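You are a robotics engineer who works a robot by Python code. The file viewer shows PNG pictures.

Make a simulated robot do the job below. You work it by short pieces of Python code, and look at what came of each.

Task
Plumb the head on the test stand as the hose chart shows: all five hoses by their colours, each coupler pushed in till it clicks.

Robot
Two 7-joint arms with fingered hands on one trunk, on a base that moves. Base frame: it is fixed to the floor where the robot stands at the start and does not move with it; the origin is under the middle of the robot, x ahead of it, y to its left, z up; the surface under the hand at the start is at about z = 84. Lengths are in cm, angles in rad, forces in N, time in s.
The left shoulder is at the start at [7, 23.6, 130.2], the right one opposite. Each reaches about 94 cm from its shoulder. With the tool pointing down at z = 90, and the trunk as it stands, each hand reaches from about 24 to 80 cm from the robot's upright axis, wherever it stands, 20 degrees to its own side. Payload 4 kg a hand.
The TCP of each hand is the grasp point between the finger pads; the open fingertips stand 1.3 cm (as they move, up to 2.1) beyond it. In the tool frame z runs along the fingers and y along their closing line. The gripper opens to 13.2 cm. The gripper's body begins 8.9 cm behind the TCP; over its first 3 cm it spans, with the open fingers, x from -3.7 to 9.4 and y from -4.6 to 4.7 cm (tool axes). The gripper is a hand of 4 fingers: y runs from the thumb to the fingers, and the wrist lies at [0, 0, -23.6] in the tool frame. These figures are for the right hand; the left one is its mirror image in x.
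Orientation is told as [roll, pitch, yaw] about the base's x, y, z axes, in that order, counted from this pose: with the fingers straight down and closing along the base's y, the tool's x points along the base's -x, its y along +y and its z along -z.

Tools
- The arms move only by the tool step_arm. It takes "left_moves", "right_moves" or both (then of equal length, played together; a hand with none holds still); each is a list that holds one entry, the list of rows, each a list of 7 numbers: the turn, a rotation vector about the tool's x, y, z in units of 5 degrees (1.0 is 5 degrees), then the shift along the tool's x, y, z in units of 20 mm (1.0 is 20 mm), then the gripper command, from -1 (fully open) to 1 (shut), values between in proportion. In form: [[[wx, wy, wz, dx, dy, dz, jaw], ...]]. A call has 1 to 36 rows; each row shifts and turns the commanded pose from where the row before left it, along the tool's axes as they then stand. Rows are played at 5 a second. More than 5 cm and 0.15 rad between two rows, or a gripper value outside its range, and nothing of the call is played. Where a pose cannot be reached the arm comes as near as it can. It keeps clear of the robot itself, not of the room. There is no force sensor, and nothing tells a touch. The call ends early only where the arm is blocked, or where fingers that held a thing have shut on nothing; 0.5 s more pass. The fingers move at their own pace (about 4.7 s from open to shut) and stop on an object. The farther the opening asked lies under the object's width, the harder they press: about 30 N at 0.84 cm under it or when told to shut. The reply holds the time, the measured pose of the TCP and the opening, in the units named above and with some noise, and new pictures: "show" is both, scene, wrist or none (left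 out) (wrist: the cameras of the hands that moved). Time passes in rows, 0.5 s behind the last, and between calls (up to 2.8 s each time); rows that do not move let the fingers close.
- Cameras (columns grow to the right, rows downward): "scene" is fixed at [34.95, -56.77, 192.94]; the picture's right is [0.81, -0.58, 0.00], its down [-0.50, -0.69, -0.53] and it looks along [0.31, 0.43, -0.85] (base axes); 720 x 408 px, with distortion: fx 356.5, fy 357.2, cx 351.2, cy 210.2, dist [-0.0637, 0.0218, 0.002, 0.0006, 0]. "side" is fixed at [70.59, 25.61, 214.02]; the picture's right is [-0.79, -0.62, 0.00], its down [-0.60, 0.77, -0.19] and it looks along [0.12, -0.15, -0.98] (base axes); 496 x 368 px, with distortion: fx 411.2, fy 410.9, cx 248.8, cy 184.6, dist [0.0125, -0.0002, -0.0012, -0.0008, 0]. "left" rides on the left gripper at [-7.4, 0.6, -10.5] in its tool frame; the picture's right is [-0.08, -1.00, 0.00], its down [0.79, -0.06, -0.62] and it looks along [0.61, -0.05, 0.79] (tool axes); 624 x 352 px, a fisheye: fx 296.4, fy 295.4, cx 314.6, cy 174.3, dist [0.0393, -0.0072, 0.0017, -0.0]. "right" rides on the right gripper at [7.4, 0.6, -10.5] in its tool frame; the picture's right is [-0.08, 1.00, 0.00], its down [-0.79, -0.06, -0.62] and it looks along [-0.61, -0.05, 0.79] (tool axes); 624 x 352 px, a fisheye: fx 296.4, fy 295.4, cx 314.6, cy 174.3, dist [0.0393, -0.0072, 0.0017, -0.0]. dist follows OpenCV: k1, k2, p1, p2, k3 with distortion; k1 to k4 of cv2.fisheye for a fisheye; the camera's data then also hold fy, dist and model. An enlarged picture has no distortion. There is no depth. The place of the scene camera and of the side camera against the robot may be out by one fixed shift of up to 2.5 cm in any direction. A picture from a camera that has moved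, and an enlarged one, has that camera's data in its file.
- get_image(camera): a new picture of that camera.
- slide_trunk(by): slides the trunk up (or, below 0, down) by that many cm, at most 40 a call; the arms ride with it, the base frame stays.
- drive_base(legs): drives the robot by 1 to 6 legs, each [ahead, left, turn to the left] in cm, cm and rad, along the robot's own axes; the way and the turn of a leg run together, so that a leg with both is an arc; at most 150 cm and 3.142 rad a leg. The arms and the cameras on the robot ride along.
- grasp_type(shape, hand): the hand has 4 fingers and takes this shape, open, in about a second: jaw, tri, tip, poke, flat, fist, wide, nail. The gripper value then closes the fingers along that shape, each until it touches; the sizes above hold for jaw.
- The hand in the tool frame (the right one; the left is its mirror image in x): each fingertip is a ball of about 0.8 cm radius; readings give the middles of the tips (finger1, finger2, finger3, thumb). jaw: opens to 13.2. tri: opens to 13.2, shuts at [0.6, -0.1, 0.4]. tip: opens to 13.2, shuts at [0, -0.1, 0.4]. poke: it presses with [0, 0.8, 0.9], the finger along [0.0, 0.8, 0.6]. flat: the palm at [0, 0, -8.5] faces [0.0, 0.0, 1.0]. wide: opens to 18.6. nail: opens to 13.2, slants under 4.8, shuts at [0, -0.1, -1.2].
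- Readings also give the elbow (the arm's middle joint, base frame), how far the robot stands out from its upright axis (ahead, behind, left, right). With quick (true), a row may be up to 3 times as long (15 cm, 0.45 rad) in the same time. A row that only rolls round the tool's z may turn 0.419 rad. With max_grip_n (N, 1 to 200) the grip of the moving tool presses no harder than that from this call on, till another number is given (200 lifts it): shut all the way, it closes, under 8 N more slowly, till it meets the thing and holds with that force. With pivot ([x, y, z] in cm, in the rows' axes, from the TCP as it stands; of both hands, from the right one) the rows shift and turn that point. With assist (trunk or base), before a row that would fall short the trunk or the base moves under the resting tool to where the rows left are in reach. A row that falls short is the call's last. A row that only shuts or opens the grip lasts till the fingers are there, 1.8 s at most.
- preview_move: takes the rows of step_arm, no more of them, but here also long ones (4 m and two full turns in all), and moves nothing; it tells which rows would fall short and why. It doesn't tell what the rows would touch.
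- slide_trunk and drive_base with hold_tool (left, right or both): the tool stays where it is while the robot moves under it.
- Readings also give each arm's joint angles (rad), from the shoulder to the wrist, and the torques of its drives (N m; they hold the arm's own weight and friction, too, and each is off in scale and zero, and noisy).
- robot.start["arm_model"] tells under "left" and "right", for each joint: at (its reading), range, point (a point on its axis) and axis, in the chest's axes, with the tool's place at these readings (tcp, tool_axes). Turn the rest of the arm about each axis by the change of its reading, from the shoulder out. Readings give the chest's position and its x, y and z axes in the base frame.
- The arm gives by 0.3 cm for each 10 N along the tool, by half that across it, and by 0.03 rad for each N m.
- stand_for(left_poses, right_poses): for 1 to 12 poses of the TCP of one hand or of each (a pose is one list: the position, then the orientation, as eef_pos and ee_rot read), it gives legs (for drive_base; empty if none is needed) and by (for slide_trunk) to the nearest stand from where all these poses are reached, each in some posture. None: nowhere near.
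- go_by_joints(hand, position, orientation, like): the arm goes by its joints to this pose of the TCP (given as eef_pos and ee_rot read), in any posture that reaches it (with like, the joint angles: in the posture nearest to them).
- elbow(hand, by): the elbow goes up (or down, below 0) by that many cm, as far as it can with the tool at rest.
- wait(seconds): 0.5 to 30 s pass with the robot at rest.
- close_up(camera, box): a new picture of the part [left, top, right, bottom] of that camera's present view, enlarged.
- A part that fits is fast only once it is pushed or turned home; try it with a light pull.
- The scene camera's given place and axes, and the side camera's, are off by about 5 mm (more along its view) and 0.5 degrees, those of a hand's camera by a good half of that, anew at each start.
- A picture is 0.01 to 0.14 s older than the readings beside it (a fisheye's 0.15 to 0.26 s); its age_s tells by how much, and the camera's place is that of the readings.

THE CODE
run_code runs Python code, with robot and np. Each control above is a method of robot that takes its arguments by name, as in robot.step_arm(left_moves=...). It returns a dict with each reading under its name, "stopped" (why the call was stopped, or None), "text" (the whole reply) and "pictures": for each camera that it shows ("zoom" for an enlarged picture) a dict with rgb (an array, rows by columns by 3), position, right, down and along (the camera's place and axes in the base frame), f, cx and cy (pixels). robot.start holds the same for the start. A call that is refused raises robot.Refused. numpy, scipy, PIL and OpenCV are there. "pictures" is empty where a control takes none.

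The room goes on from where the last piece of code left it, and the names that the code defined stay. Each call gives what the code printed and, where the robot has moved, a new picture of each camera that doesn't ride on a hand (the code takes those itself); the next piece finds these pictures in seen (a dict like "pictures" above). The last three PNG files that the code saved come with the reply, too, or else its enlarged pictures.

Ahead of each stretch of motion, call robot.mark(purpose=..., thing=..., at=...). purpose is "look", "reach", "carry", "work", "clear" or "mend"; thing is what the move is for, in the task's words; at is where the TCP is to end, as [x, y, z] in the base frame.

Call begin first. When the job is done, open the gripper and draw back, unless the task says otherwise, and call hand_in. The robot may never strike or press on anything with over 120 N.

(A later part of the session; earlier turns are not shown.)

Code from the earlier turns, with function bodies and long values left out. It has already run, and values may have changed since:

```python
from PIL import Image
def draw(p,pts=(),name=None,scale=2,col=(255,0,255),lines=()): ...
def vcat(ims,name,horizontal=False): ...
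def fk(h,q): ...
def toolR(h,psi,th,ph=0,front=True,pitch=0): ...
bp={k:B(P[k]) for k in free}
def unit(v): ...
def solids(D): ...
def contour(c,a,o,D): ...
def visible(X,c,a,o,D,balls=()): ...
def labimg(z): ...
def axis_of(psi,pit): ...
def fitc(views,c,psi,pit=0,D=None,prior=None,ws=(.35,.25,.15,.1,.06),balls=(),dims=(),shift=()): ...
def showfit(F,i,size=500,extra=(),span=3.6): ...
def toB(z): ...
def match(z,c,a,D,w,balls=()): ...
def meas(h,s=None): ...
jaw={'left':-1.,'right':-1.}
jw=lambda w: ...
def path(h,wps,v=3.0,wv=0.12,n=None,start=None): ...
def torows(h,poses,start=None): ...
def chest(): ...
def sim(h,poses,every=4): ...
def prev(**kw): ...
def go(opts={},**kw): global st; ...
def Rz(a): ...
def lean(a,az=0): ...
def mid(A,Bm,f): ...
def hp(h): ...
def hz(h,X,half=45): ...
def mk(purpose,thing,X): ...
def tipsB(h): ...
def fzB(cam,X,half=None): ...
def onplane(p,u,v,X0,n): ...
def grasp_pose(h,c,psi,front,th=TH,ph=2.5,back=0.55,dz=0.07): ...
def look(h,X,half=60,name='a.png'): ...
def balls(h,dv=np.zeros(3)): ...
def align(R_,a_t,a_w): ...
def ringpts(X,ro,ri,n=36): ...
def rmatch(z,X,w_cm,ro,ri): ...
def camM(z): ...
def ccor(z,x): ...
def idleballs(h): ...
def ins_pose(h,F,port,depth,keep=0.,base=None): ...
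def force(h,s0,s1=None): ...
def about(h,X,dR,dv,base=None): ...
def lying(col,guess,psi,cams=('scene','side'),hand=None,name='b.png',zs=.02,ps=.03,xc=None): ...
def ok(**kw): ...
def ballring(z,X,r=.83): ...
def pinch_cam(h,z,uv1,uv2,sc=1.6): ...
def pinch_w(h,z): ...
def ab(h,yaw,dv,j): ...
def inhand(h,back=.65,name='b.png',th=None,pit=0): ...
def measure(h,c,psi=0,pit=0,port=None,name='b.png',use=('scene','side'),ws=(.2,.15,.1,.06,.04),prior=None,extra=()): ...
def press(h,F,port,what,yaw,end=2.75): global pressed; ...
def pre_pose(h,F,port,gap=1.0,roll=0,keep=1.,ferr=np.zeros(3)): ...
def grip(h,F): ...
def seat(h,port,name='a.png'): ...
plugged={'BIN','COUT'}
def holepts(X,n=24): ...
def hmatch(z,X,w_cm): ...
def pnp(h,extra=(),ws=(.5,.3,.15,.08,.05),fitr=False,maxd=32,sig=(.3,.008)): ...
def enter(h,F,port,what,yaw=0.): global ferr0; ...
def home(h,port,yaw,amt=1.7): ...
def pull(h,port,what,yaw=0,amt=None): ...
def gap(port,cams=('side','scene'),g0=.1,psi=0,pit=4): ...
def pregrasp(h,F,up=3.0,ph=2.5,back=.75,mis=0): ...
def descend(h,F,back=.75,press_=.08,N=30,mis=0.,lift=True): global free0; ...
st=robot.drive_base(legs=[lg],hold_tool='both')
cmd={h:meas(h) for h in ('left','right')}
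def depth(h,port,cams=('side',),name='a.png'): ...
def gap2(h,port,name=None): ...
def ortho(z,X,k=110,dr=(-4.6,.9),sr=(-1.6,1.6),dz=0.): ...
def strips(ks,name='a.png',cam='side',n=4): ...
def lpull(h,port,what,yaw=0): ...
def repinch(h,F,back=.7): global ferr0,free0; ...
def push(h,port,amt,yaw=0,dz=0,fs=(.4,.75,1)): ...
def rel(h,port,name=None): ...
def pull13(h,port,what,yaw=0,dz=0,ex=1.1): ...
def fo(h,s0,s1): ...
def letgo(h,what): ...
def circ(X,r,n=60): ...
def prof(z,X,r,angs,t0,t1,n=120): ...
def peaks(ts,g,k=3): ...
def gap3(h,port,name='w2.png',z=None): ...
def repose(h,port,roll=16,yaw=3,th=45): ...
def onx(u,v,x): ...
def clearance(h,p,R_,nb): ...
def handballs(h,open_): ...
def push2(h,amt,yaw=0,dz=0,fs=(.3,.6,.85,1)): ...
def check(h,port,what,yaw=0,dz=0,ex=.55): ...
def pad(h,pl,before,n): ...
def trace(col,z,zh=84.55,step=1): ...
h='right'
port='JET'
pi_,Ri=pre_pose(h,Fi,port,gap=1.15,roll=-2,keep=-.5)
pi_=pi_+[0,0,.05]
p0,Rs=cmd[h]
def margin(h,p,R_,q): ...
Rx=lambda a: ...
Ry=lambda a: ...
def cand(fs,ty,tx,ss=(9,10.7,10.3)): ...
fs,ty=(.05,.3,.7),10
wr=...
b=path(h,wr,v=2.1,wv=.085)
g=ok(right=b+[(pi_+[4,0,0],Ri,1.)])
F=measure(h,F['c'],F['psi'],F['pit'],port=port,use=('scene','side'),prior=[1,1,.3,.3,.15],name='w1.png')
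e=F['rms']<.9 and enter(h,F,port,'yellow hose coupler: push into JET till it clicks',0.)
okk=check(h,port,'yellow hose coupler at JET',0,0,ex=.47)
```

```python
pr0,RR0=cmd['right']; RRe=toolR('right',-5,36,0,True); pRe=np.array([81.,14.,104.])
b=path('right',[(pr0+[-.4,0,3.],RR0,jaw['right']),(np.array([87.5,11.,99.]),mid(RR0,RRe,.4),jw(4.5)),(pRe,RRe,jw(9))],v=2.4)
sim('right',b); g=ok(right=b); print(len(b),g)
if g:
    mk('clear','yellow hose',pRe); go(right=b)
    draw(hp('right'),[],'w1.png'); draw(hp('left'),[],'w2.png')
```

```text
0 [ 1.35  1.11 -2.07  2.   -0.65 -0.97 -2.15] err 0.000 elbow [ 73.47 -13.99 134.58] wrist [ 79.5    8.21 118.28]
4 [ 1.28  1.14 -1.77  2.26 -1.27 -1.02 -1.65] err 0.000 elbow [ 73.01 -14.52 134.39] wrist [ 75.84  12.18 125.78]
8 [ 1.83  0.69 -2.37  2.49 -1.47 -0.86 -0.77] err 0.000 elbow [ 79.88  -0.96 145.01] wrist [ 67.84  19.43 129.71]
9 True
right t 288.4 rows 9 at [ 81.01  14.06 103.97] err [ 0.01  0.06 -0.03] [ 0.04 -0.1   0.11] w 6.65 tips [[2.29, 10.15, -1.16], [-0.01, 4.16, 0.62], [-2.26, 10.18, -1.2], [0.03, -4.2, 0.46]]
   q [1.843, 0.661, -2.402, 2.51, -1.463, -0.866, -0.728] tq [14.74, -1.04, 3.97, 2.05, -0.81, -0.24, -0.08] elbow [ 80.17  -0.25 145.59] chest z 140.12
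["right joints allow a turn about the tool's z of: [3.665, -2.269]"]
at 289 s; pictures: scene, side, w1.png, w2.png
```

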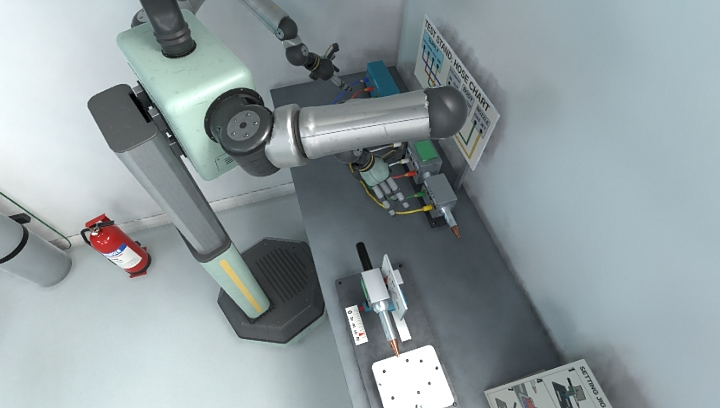

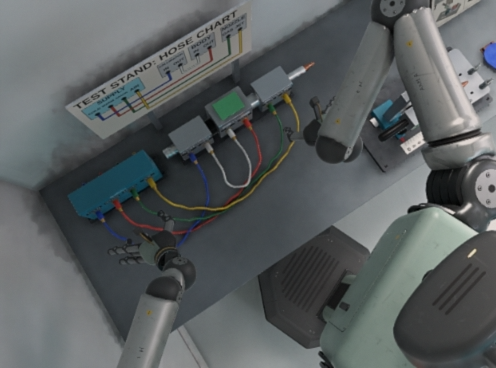

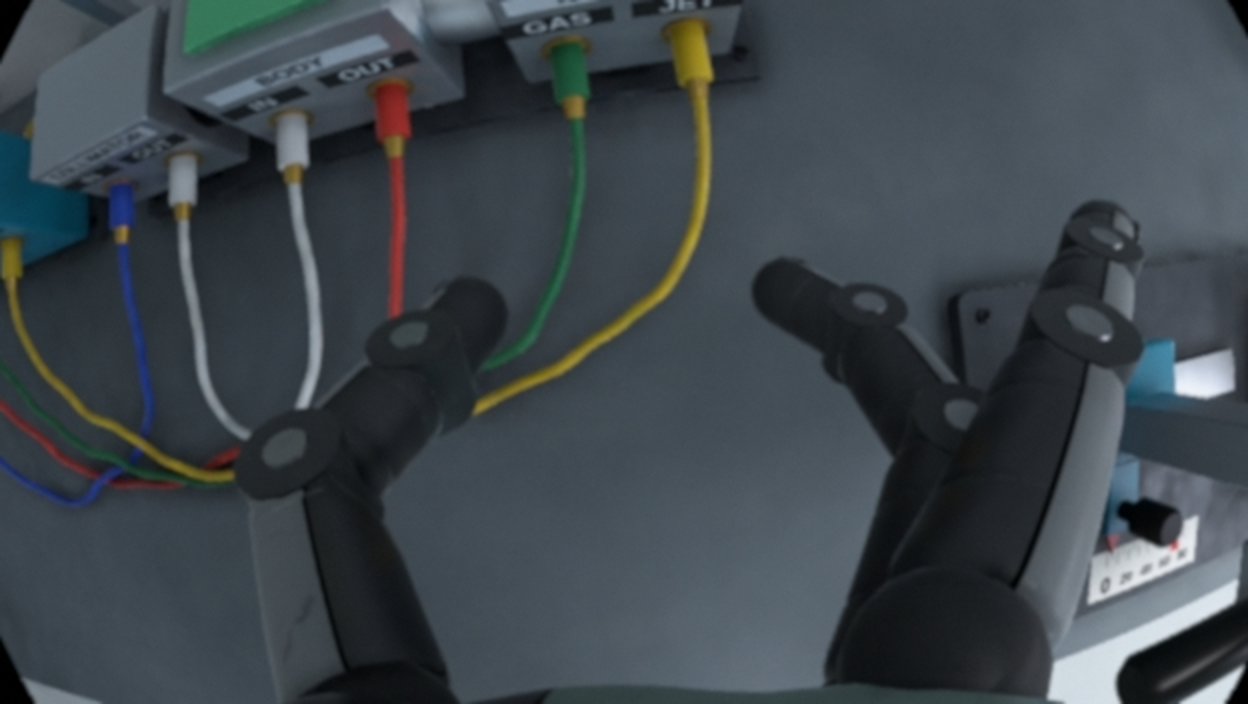

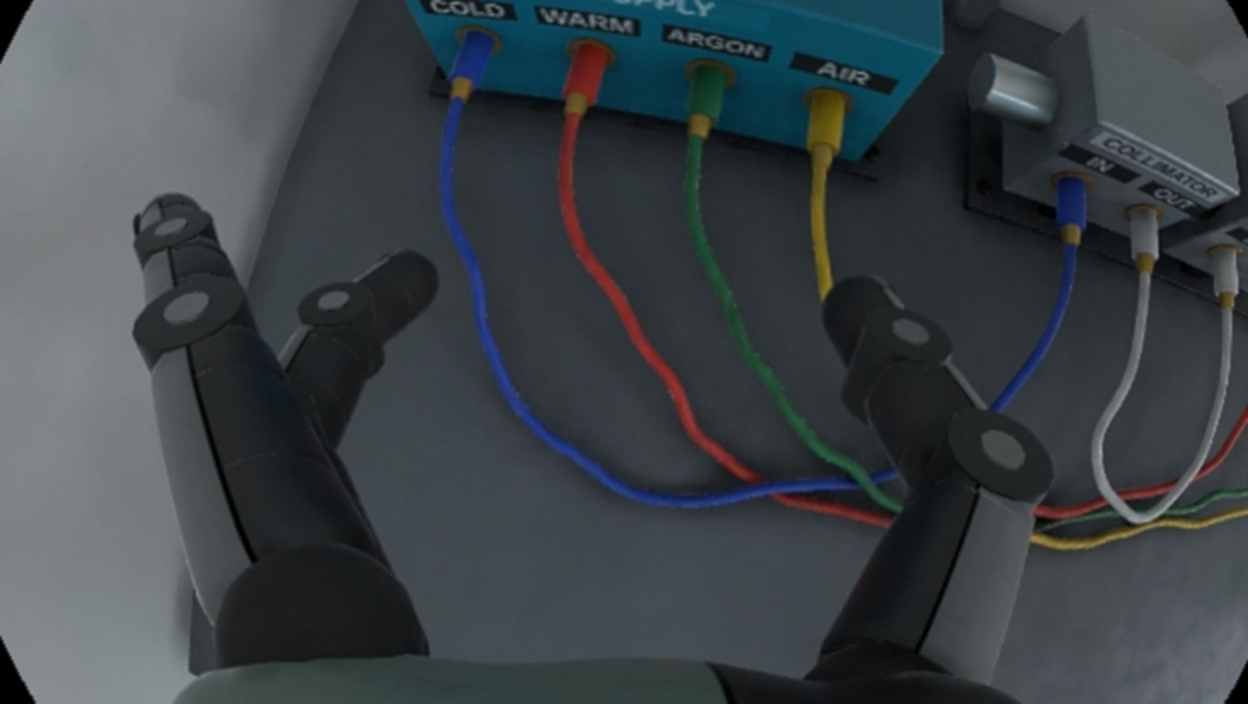

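```python
ks=['COLD','WARM','ARGON','AIR','CIN','COUT','BIN','BOUT','GAS','JET']
for k in ks:
    zs=[fzB('side',bp[k]-[1.5,0,0]) for i in range(4)]; z=dict(zs[0]); z['rgb']=np.mean([q['rgb'].astype(float) for q in zs],0)
    print(k); gap3(None,k,None,z=z)
vcat([strips(ks[:5],None),strips(ks[5:],None)],'w1.png')
r=robot.close_up(camera='side',box=[55,0,325,270]); Image.fromarray(r['pictures']['zoom']['rgb']).resize((1150,1150),Image.LANCZOS).save('w2.png')
r=robot.close_up(camera='side',box=[60,0,258,148]); Image.fromarray(r['pictures']['zoom']['rgb']).resize((1240,927),Image.LANCZOS).rotate(-31,Image.BICUBIC).save('c.png')
```

```text
COLD
 ring [(-0.153, 1.1), (0.065, 1.4), (0.262, 0.7)]
 body rear [(-2.816, 3.0)]
 ferrule rear [(-3.756, 3.6)]
WARM
 ring [(0.06, 1.4), (0.262, 0.7)]
 body rear [(-2.841, 1.4)]
 ferrule rear [(-3.79, 2.0)]
ARGON
 ring [(-0.197, 0.5), (0.038, 1.4), (0.245, 0.9)]
 body rear [(-2.822, 1.7)]
 ferrule rear [(-3.756, 2.4)]
AIR
 ring [(-0.061, 1.1), (0.043, 1.5), (0.24, 0.6)]
 body rear [(-2.872, 0.5)]
 ferrule rear [(-3.763, 0.5)]
CIN
 ring [(-0.153, 1.6), (0.054, 1.0), (0.245, 0.8)]
 body rear [(-2.828, 3.3)]
 ferrule rear [(-3.776, 3.7)]
COUT
 ring [(-0.186, 0.9), (0.054, 1.0), (0.24, 0.7)]
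 body rear [(-2.816, 1.6)]
 ferrule rear [(-3.75, 1.5)]
BIN
 ring [(-0.186, 0.8), (0.049, 1.0), (0.24, 1.0)]
 body rear [(-2.822, 1.8)]
 ferrule rear [(-3.75, 1.5)]
BOUT
 ring [(-0.104, 0.8), (0.054, 0.9), (0.245, 0.8)]
 body rear [(-2.834, 1.5)]
 ferrule rear [(-3.77, 2.1)]
GAS
 ring [(-0.181, 0.6), (0.043, 0.9), (0.234, 0.7)]
 body rear [(-2.847, 1.6)]
 ferrule rear [(-3.783, 2.0)]
JET
 ring [(-0.203, 0.3), (0.043, 0.8), (0.224, 0.7)]
 body rear [(-2.809, 0.7)]
 ferrule rear [(-3.803, 0.5)]
at 289 s; pictures: w1.png, w2.png, c.png
```

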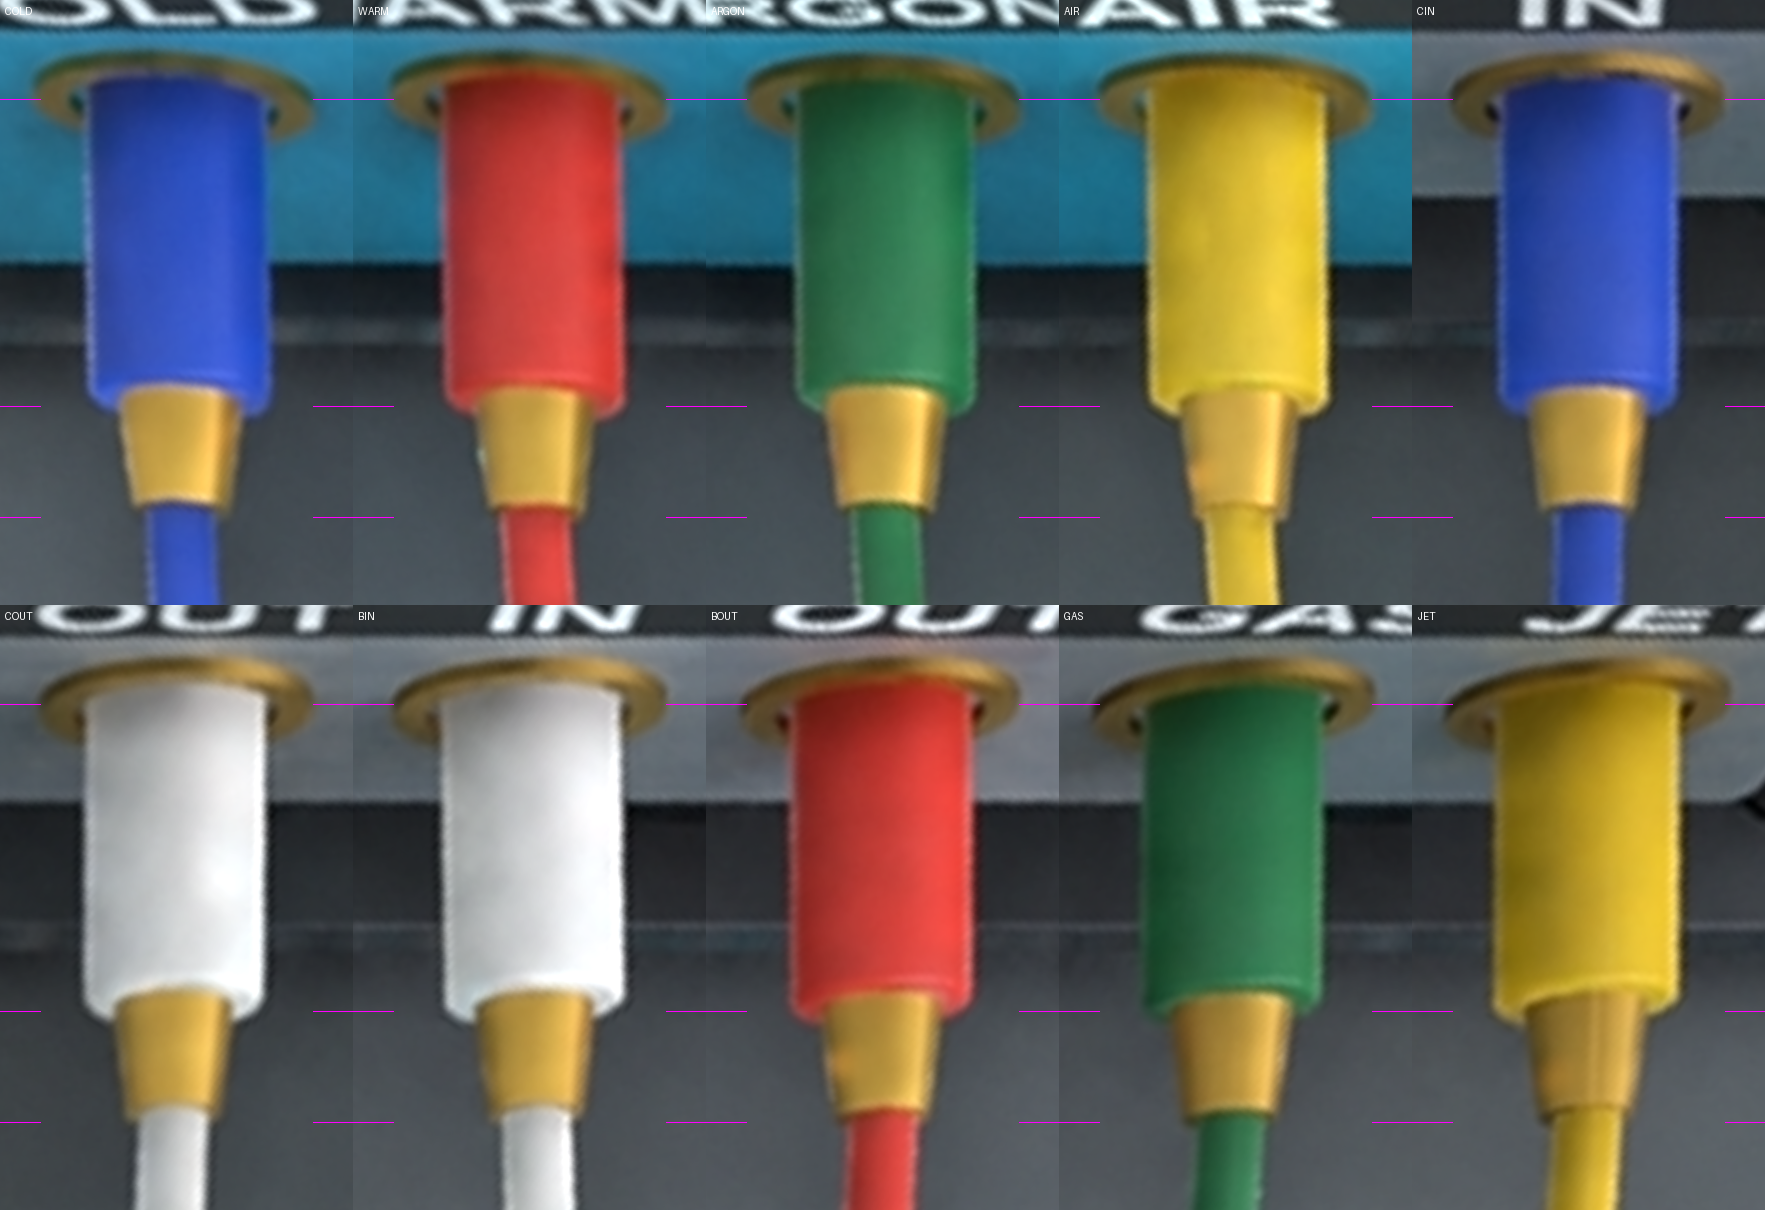

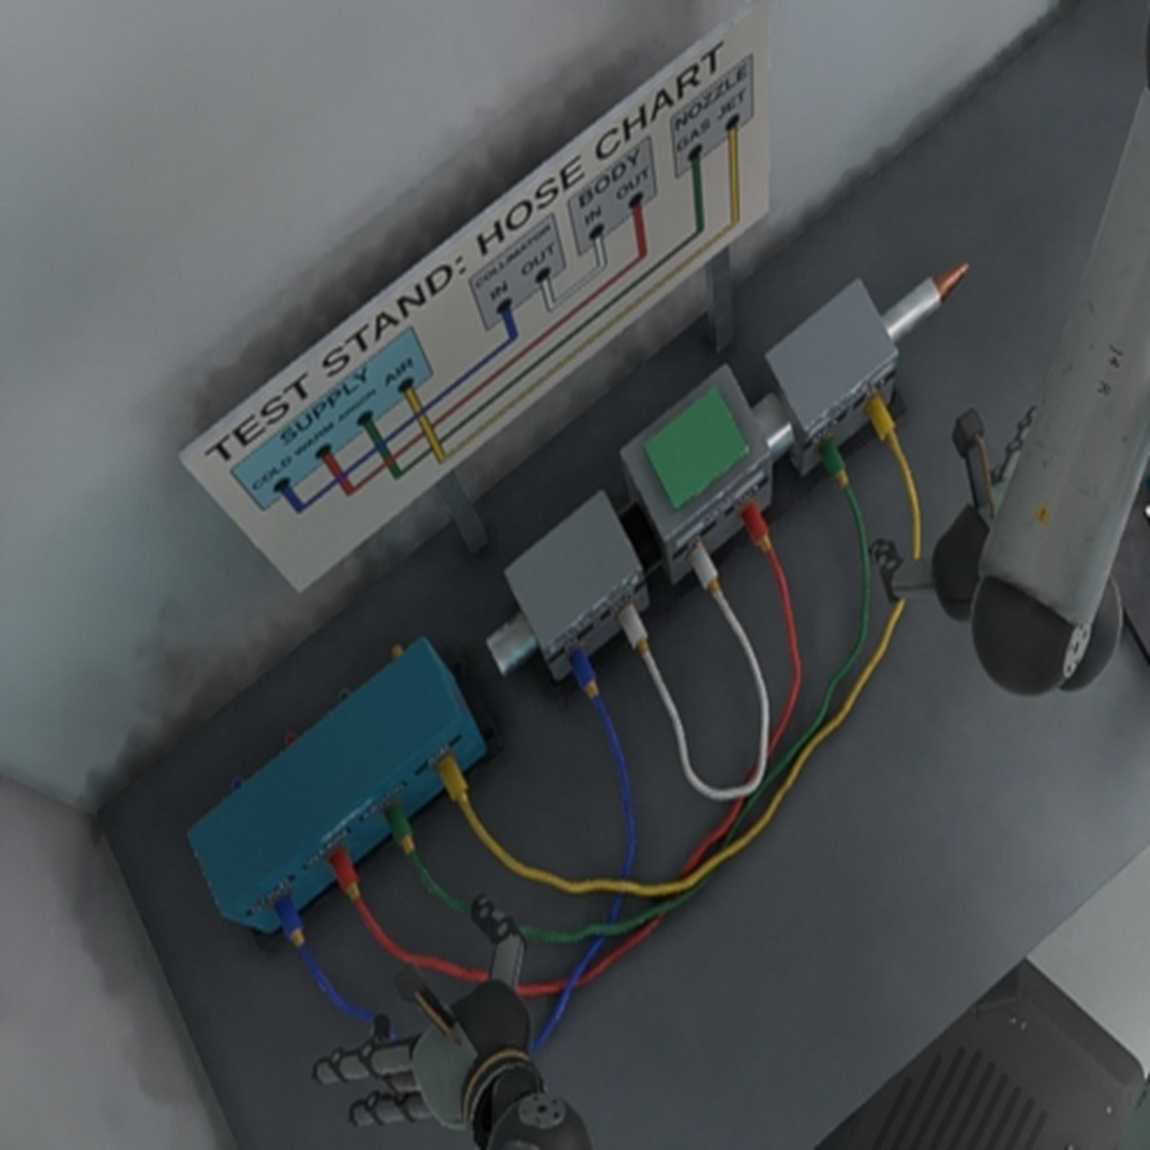

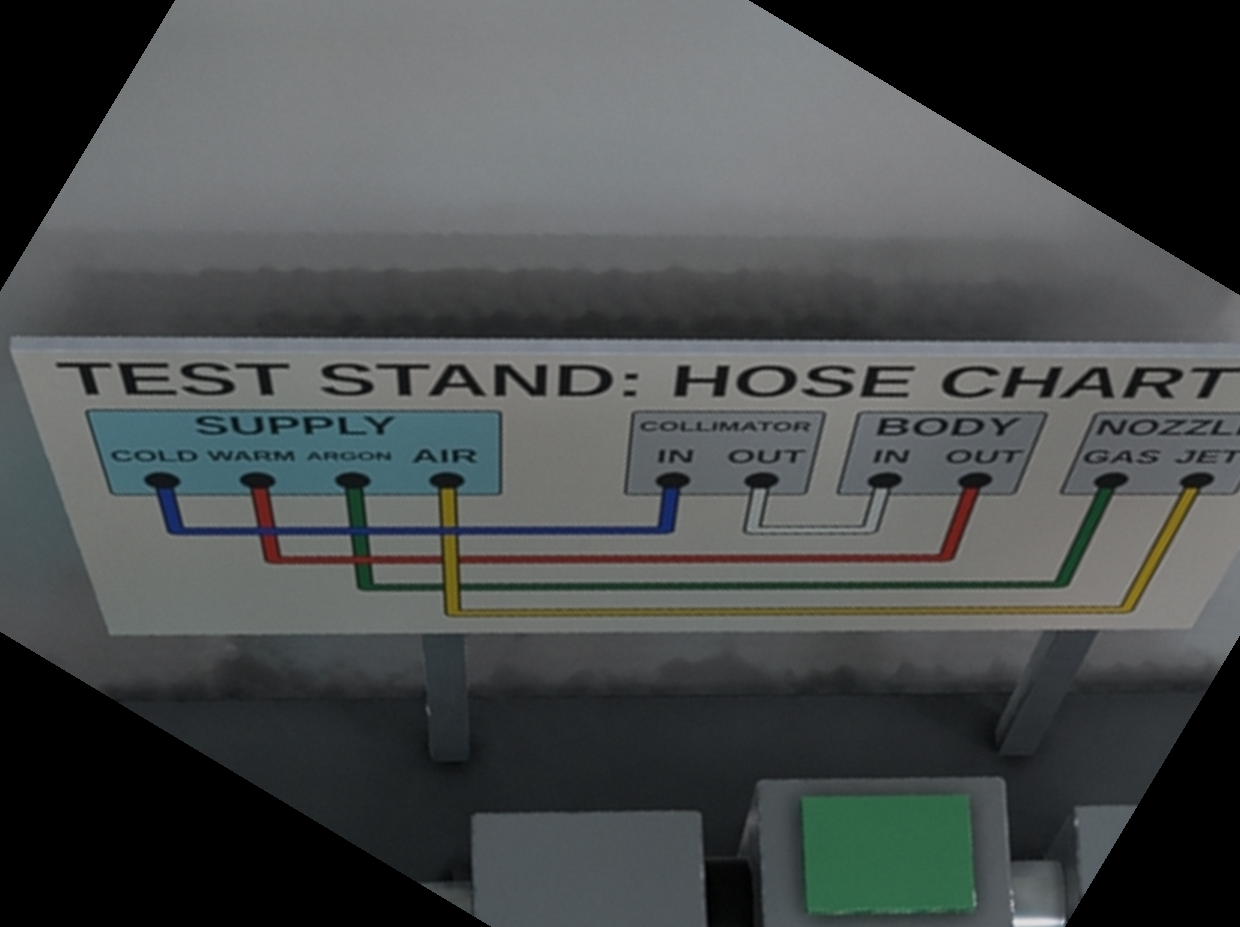

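Request:
hand_in()

```text
Handed in.
```

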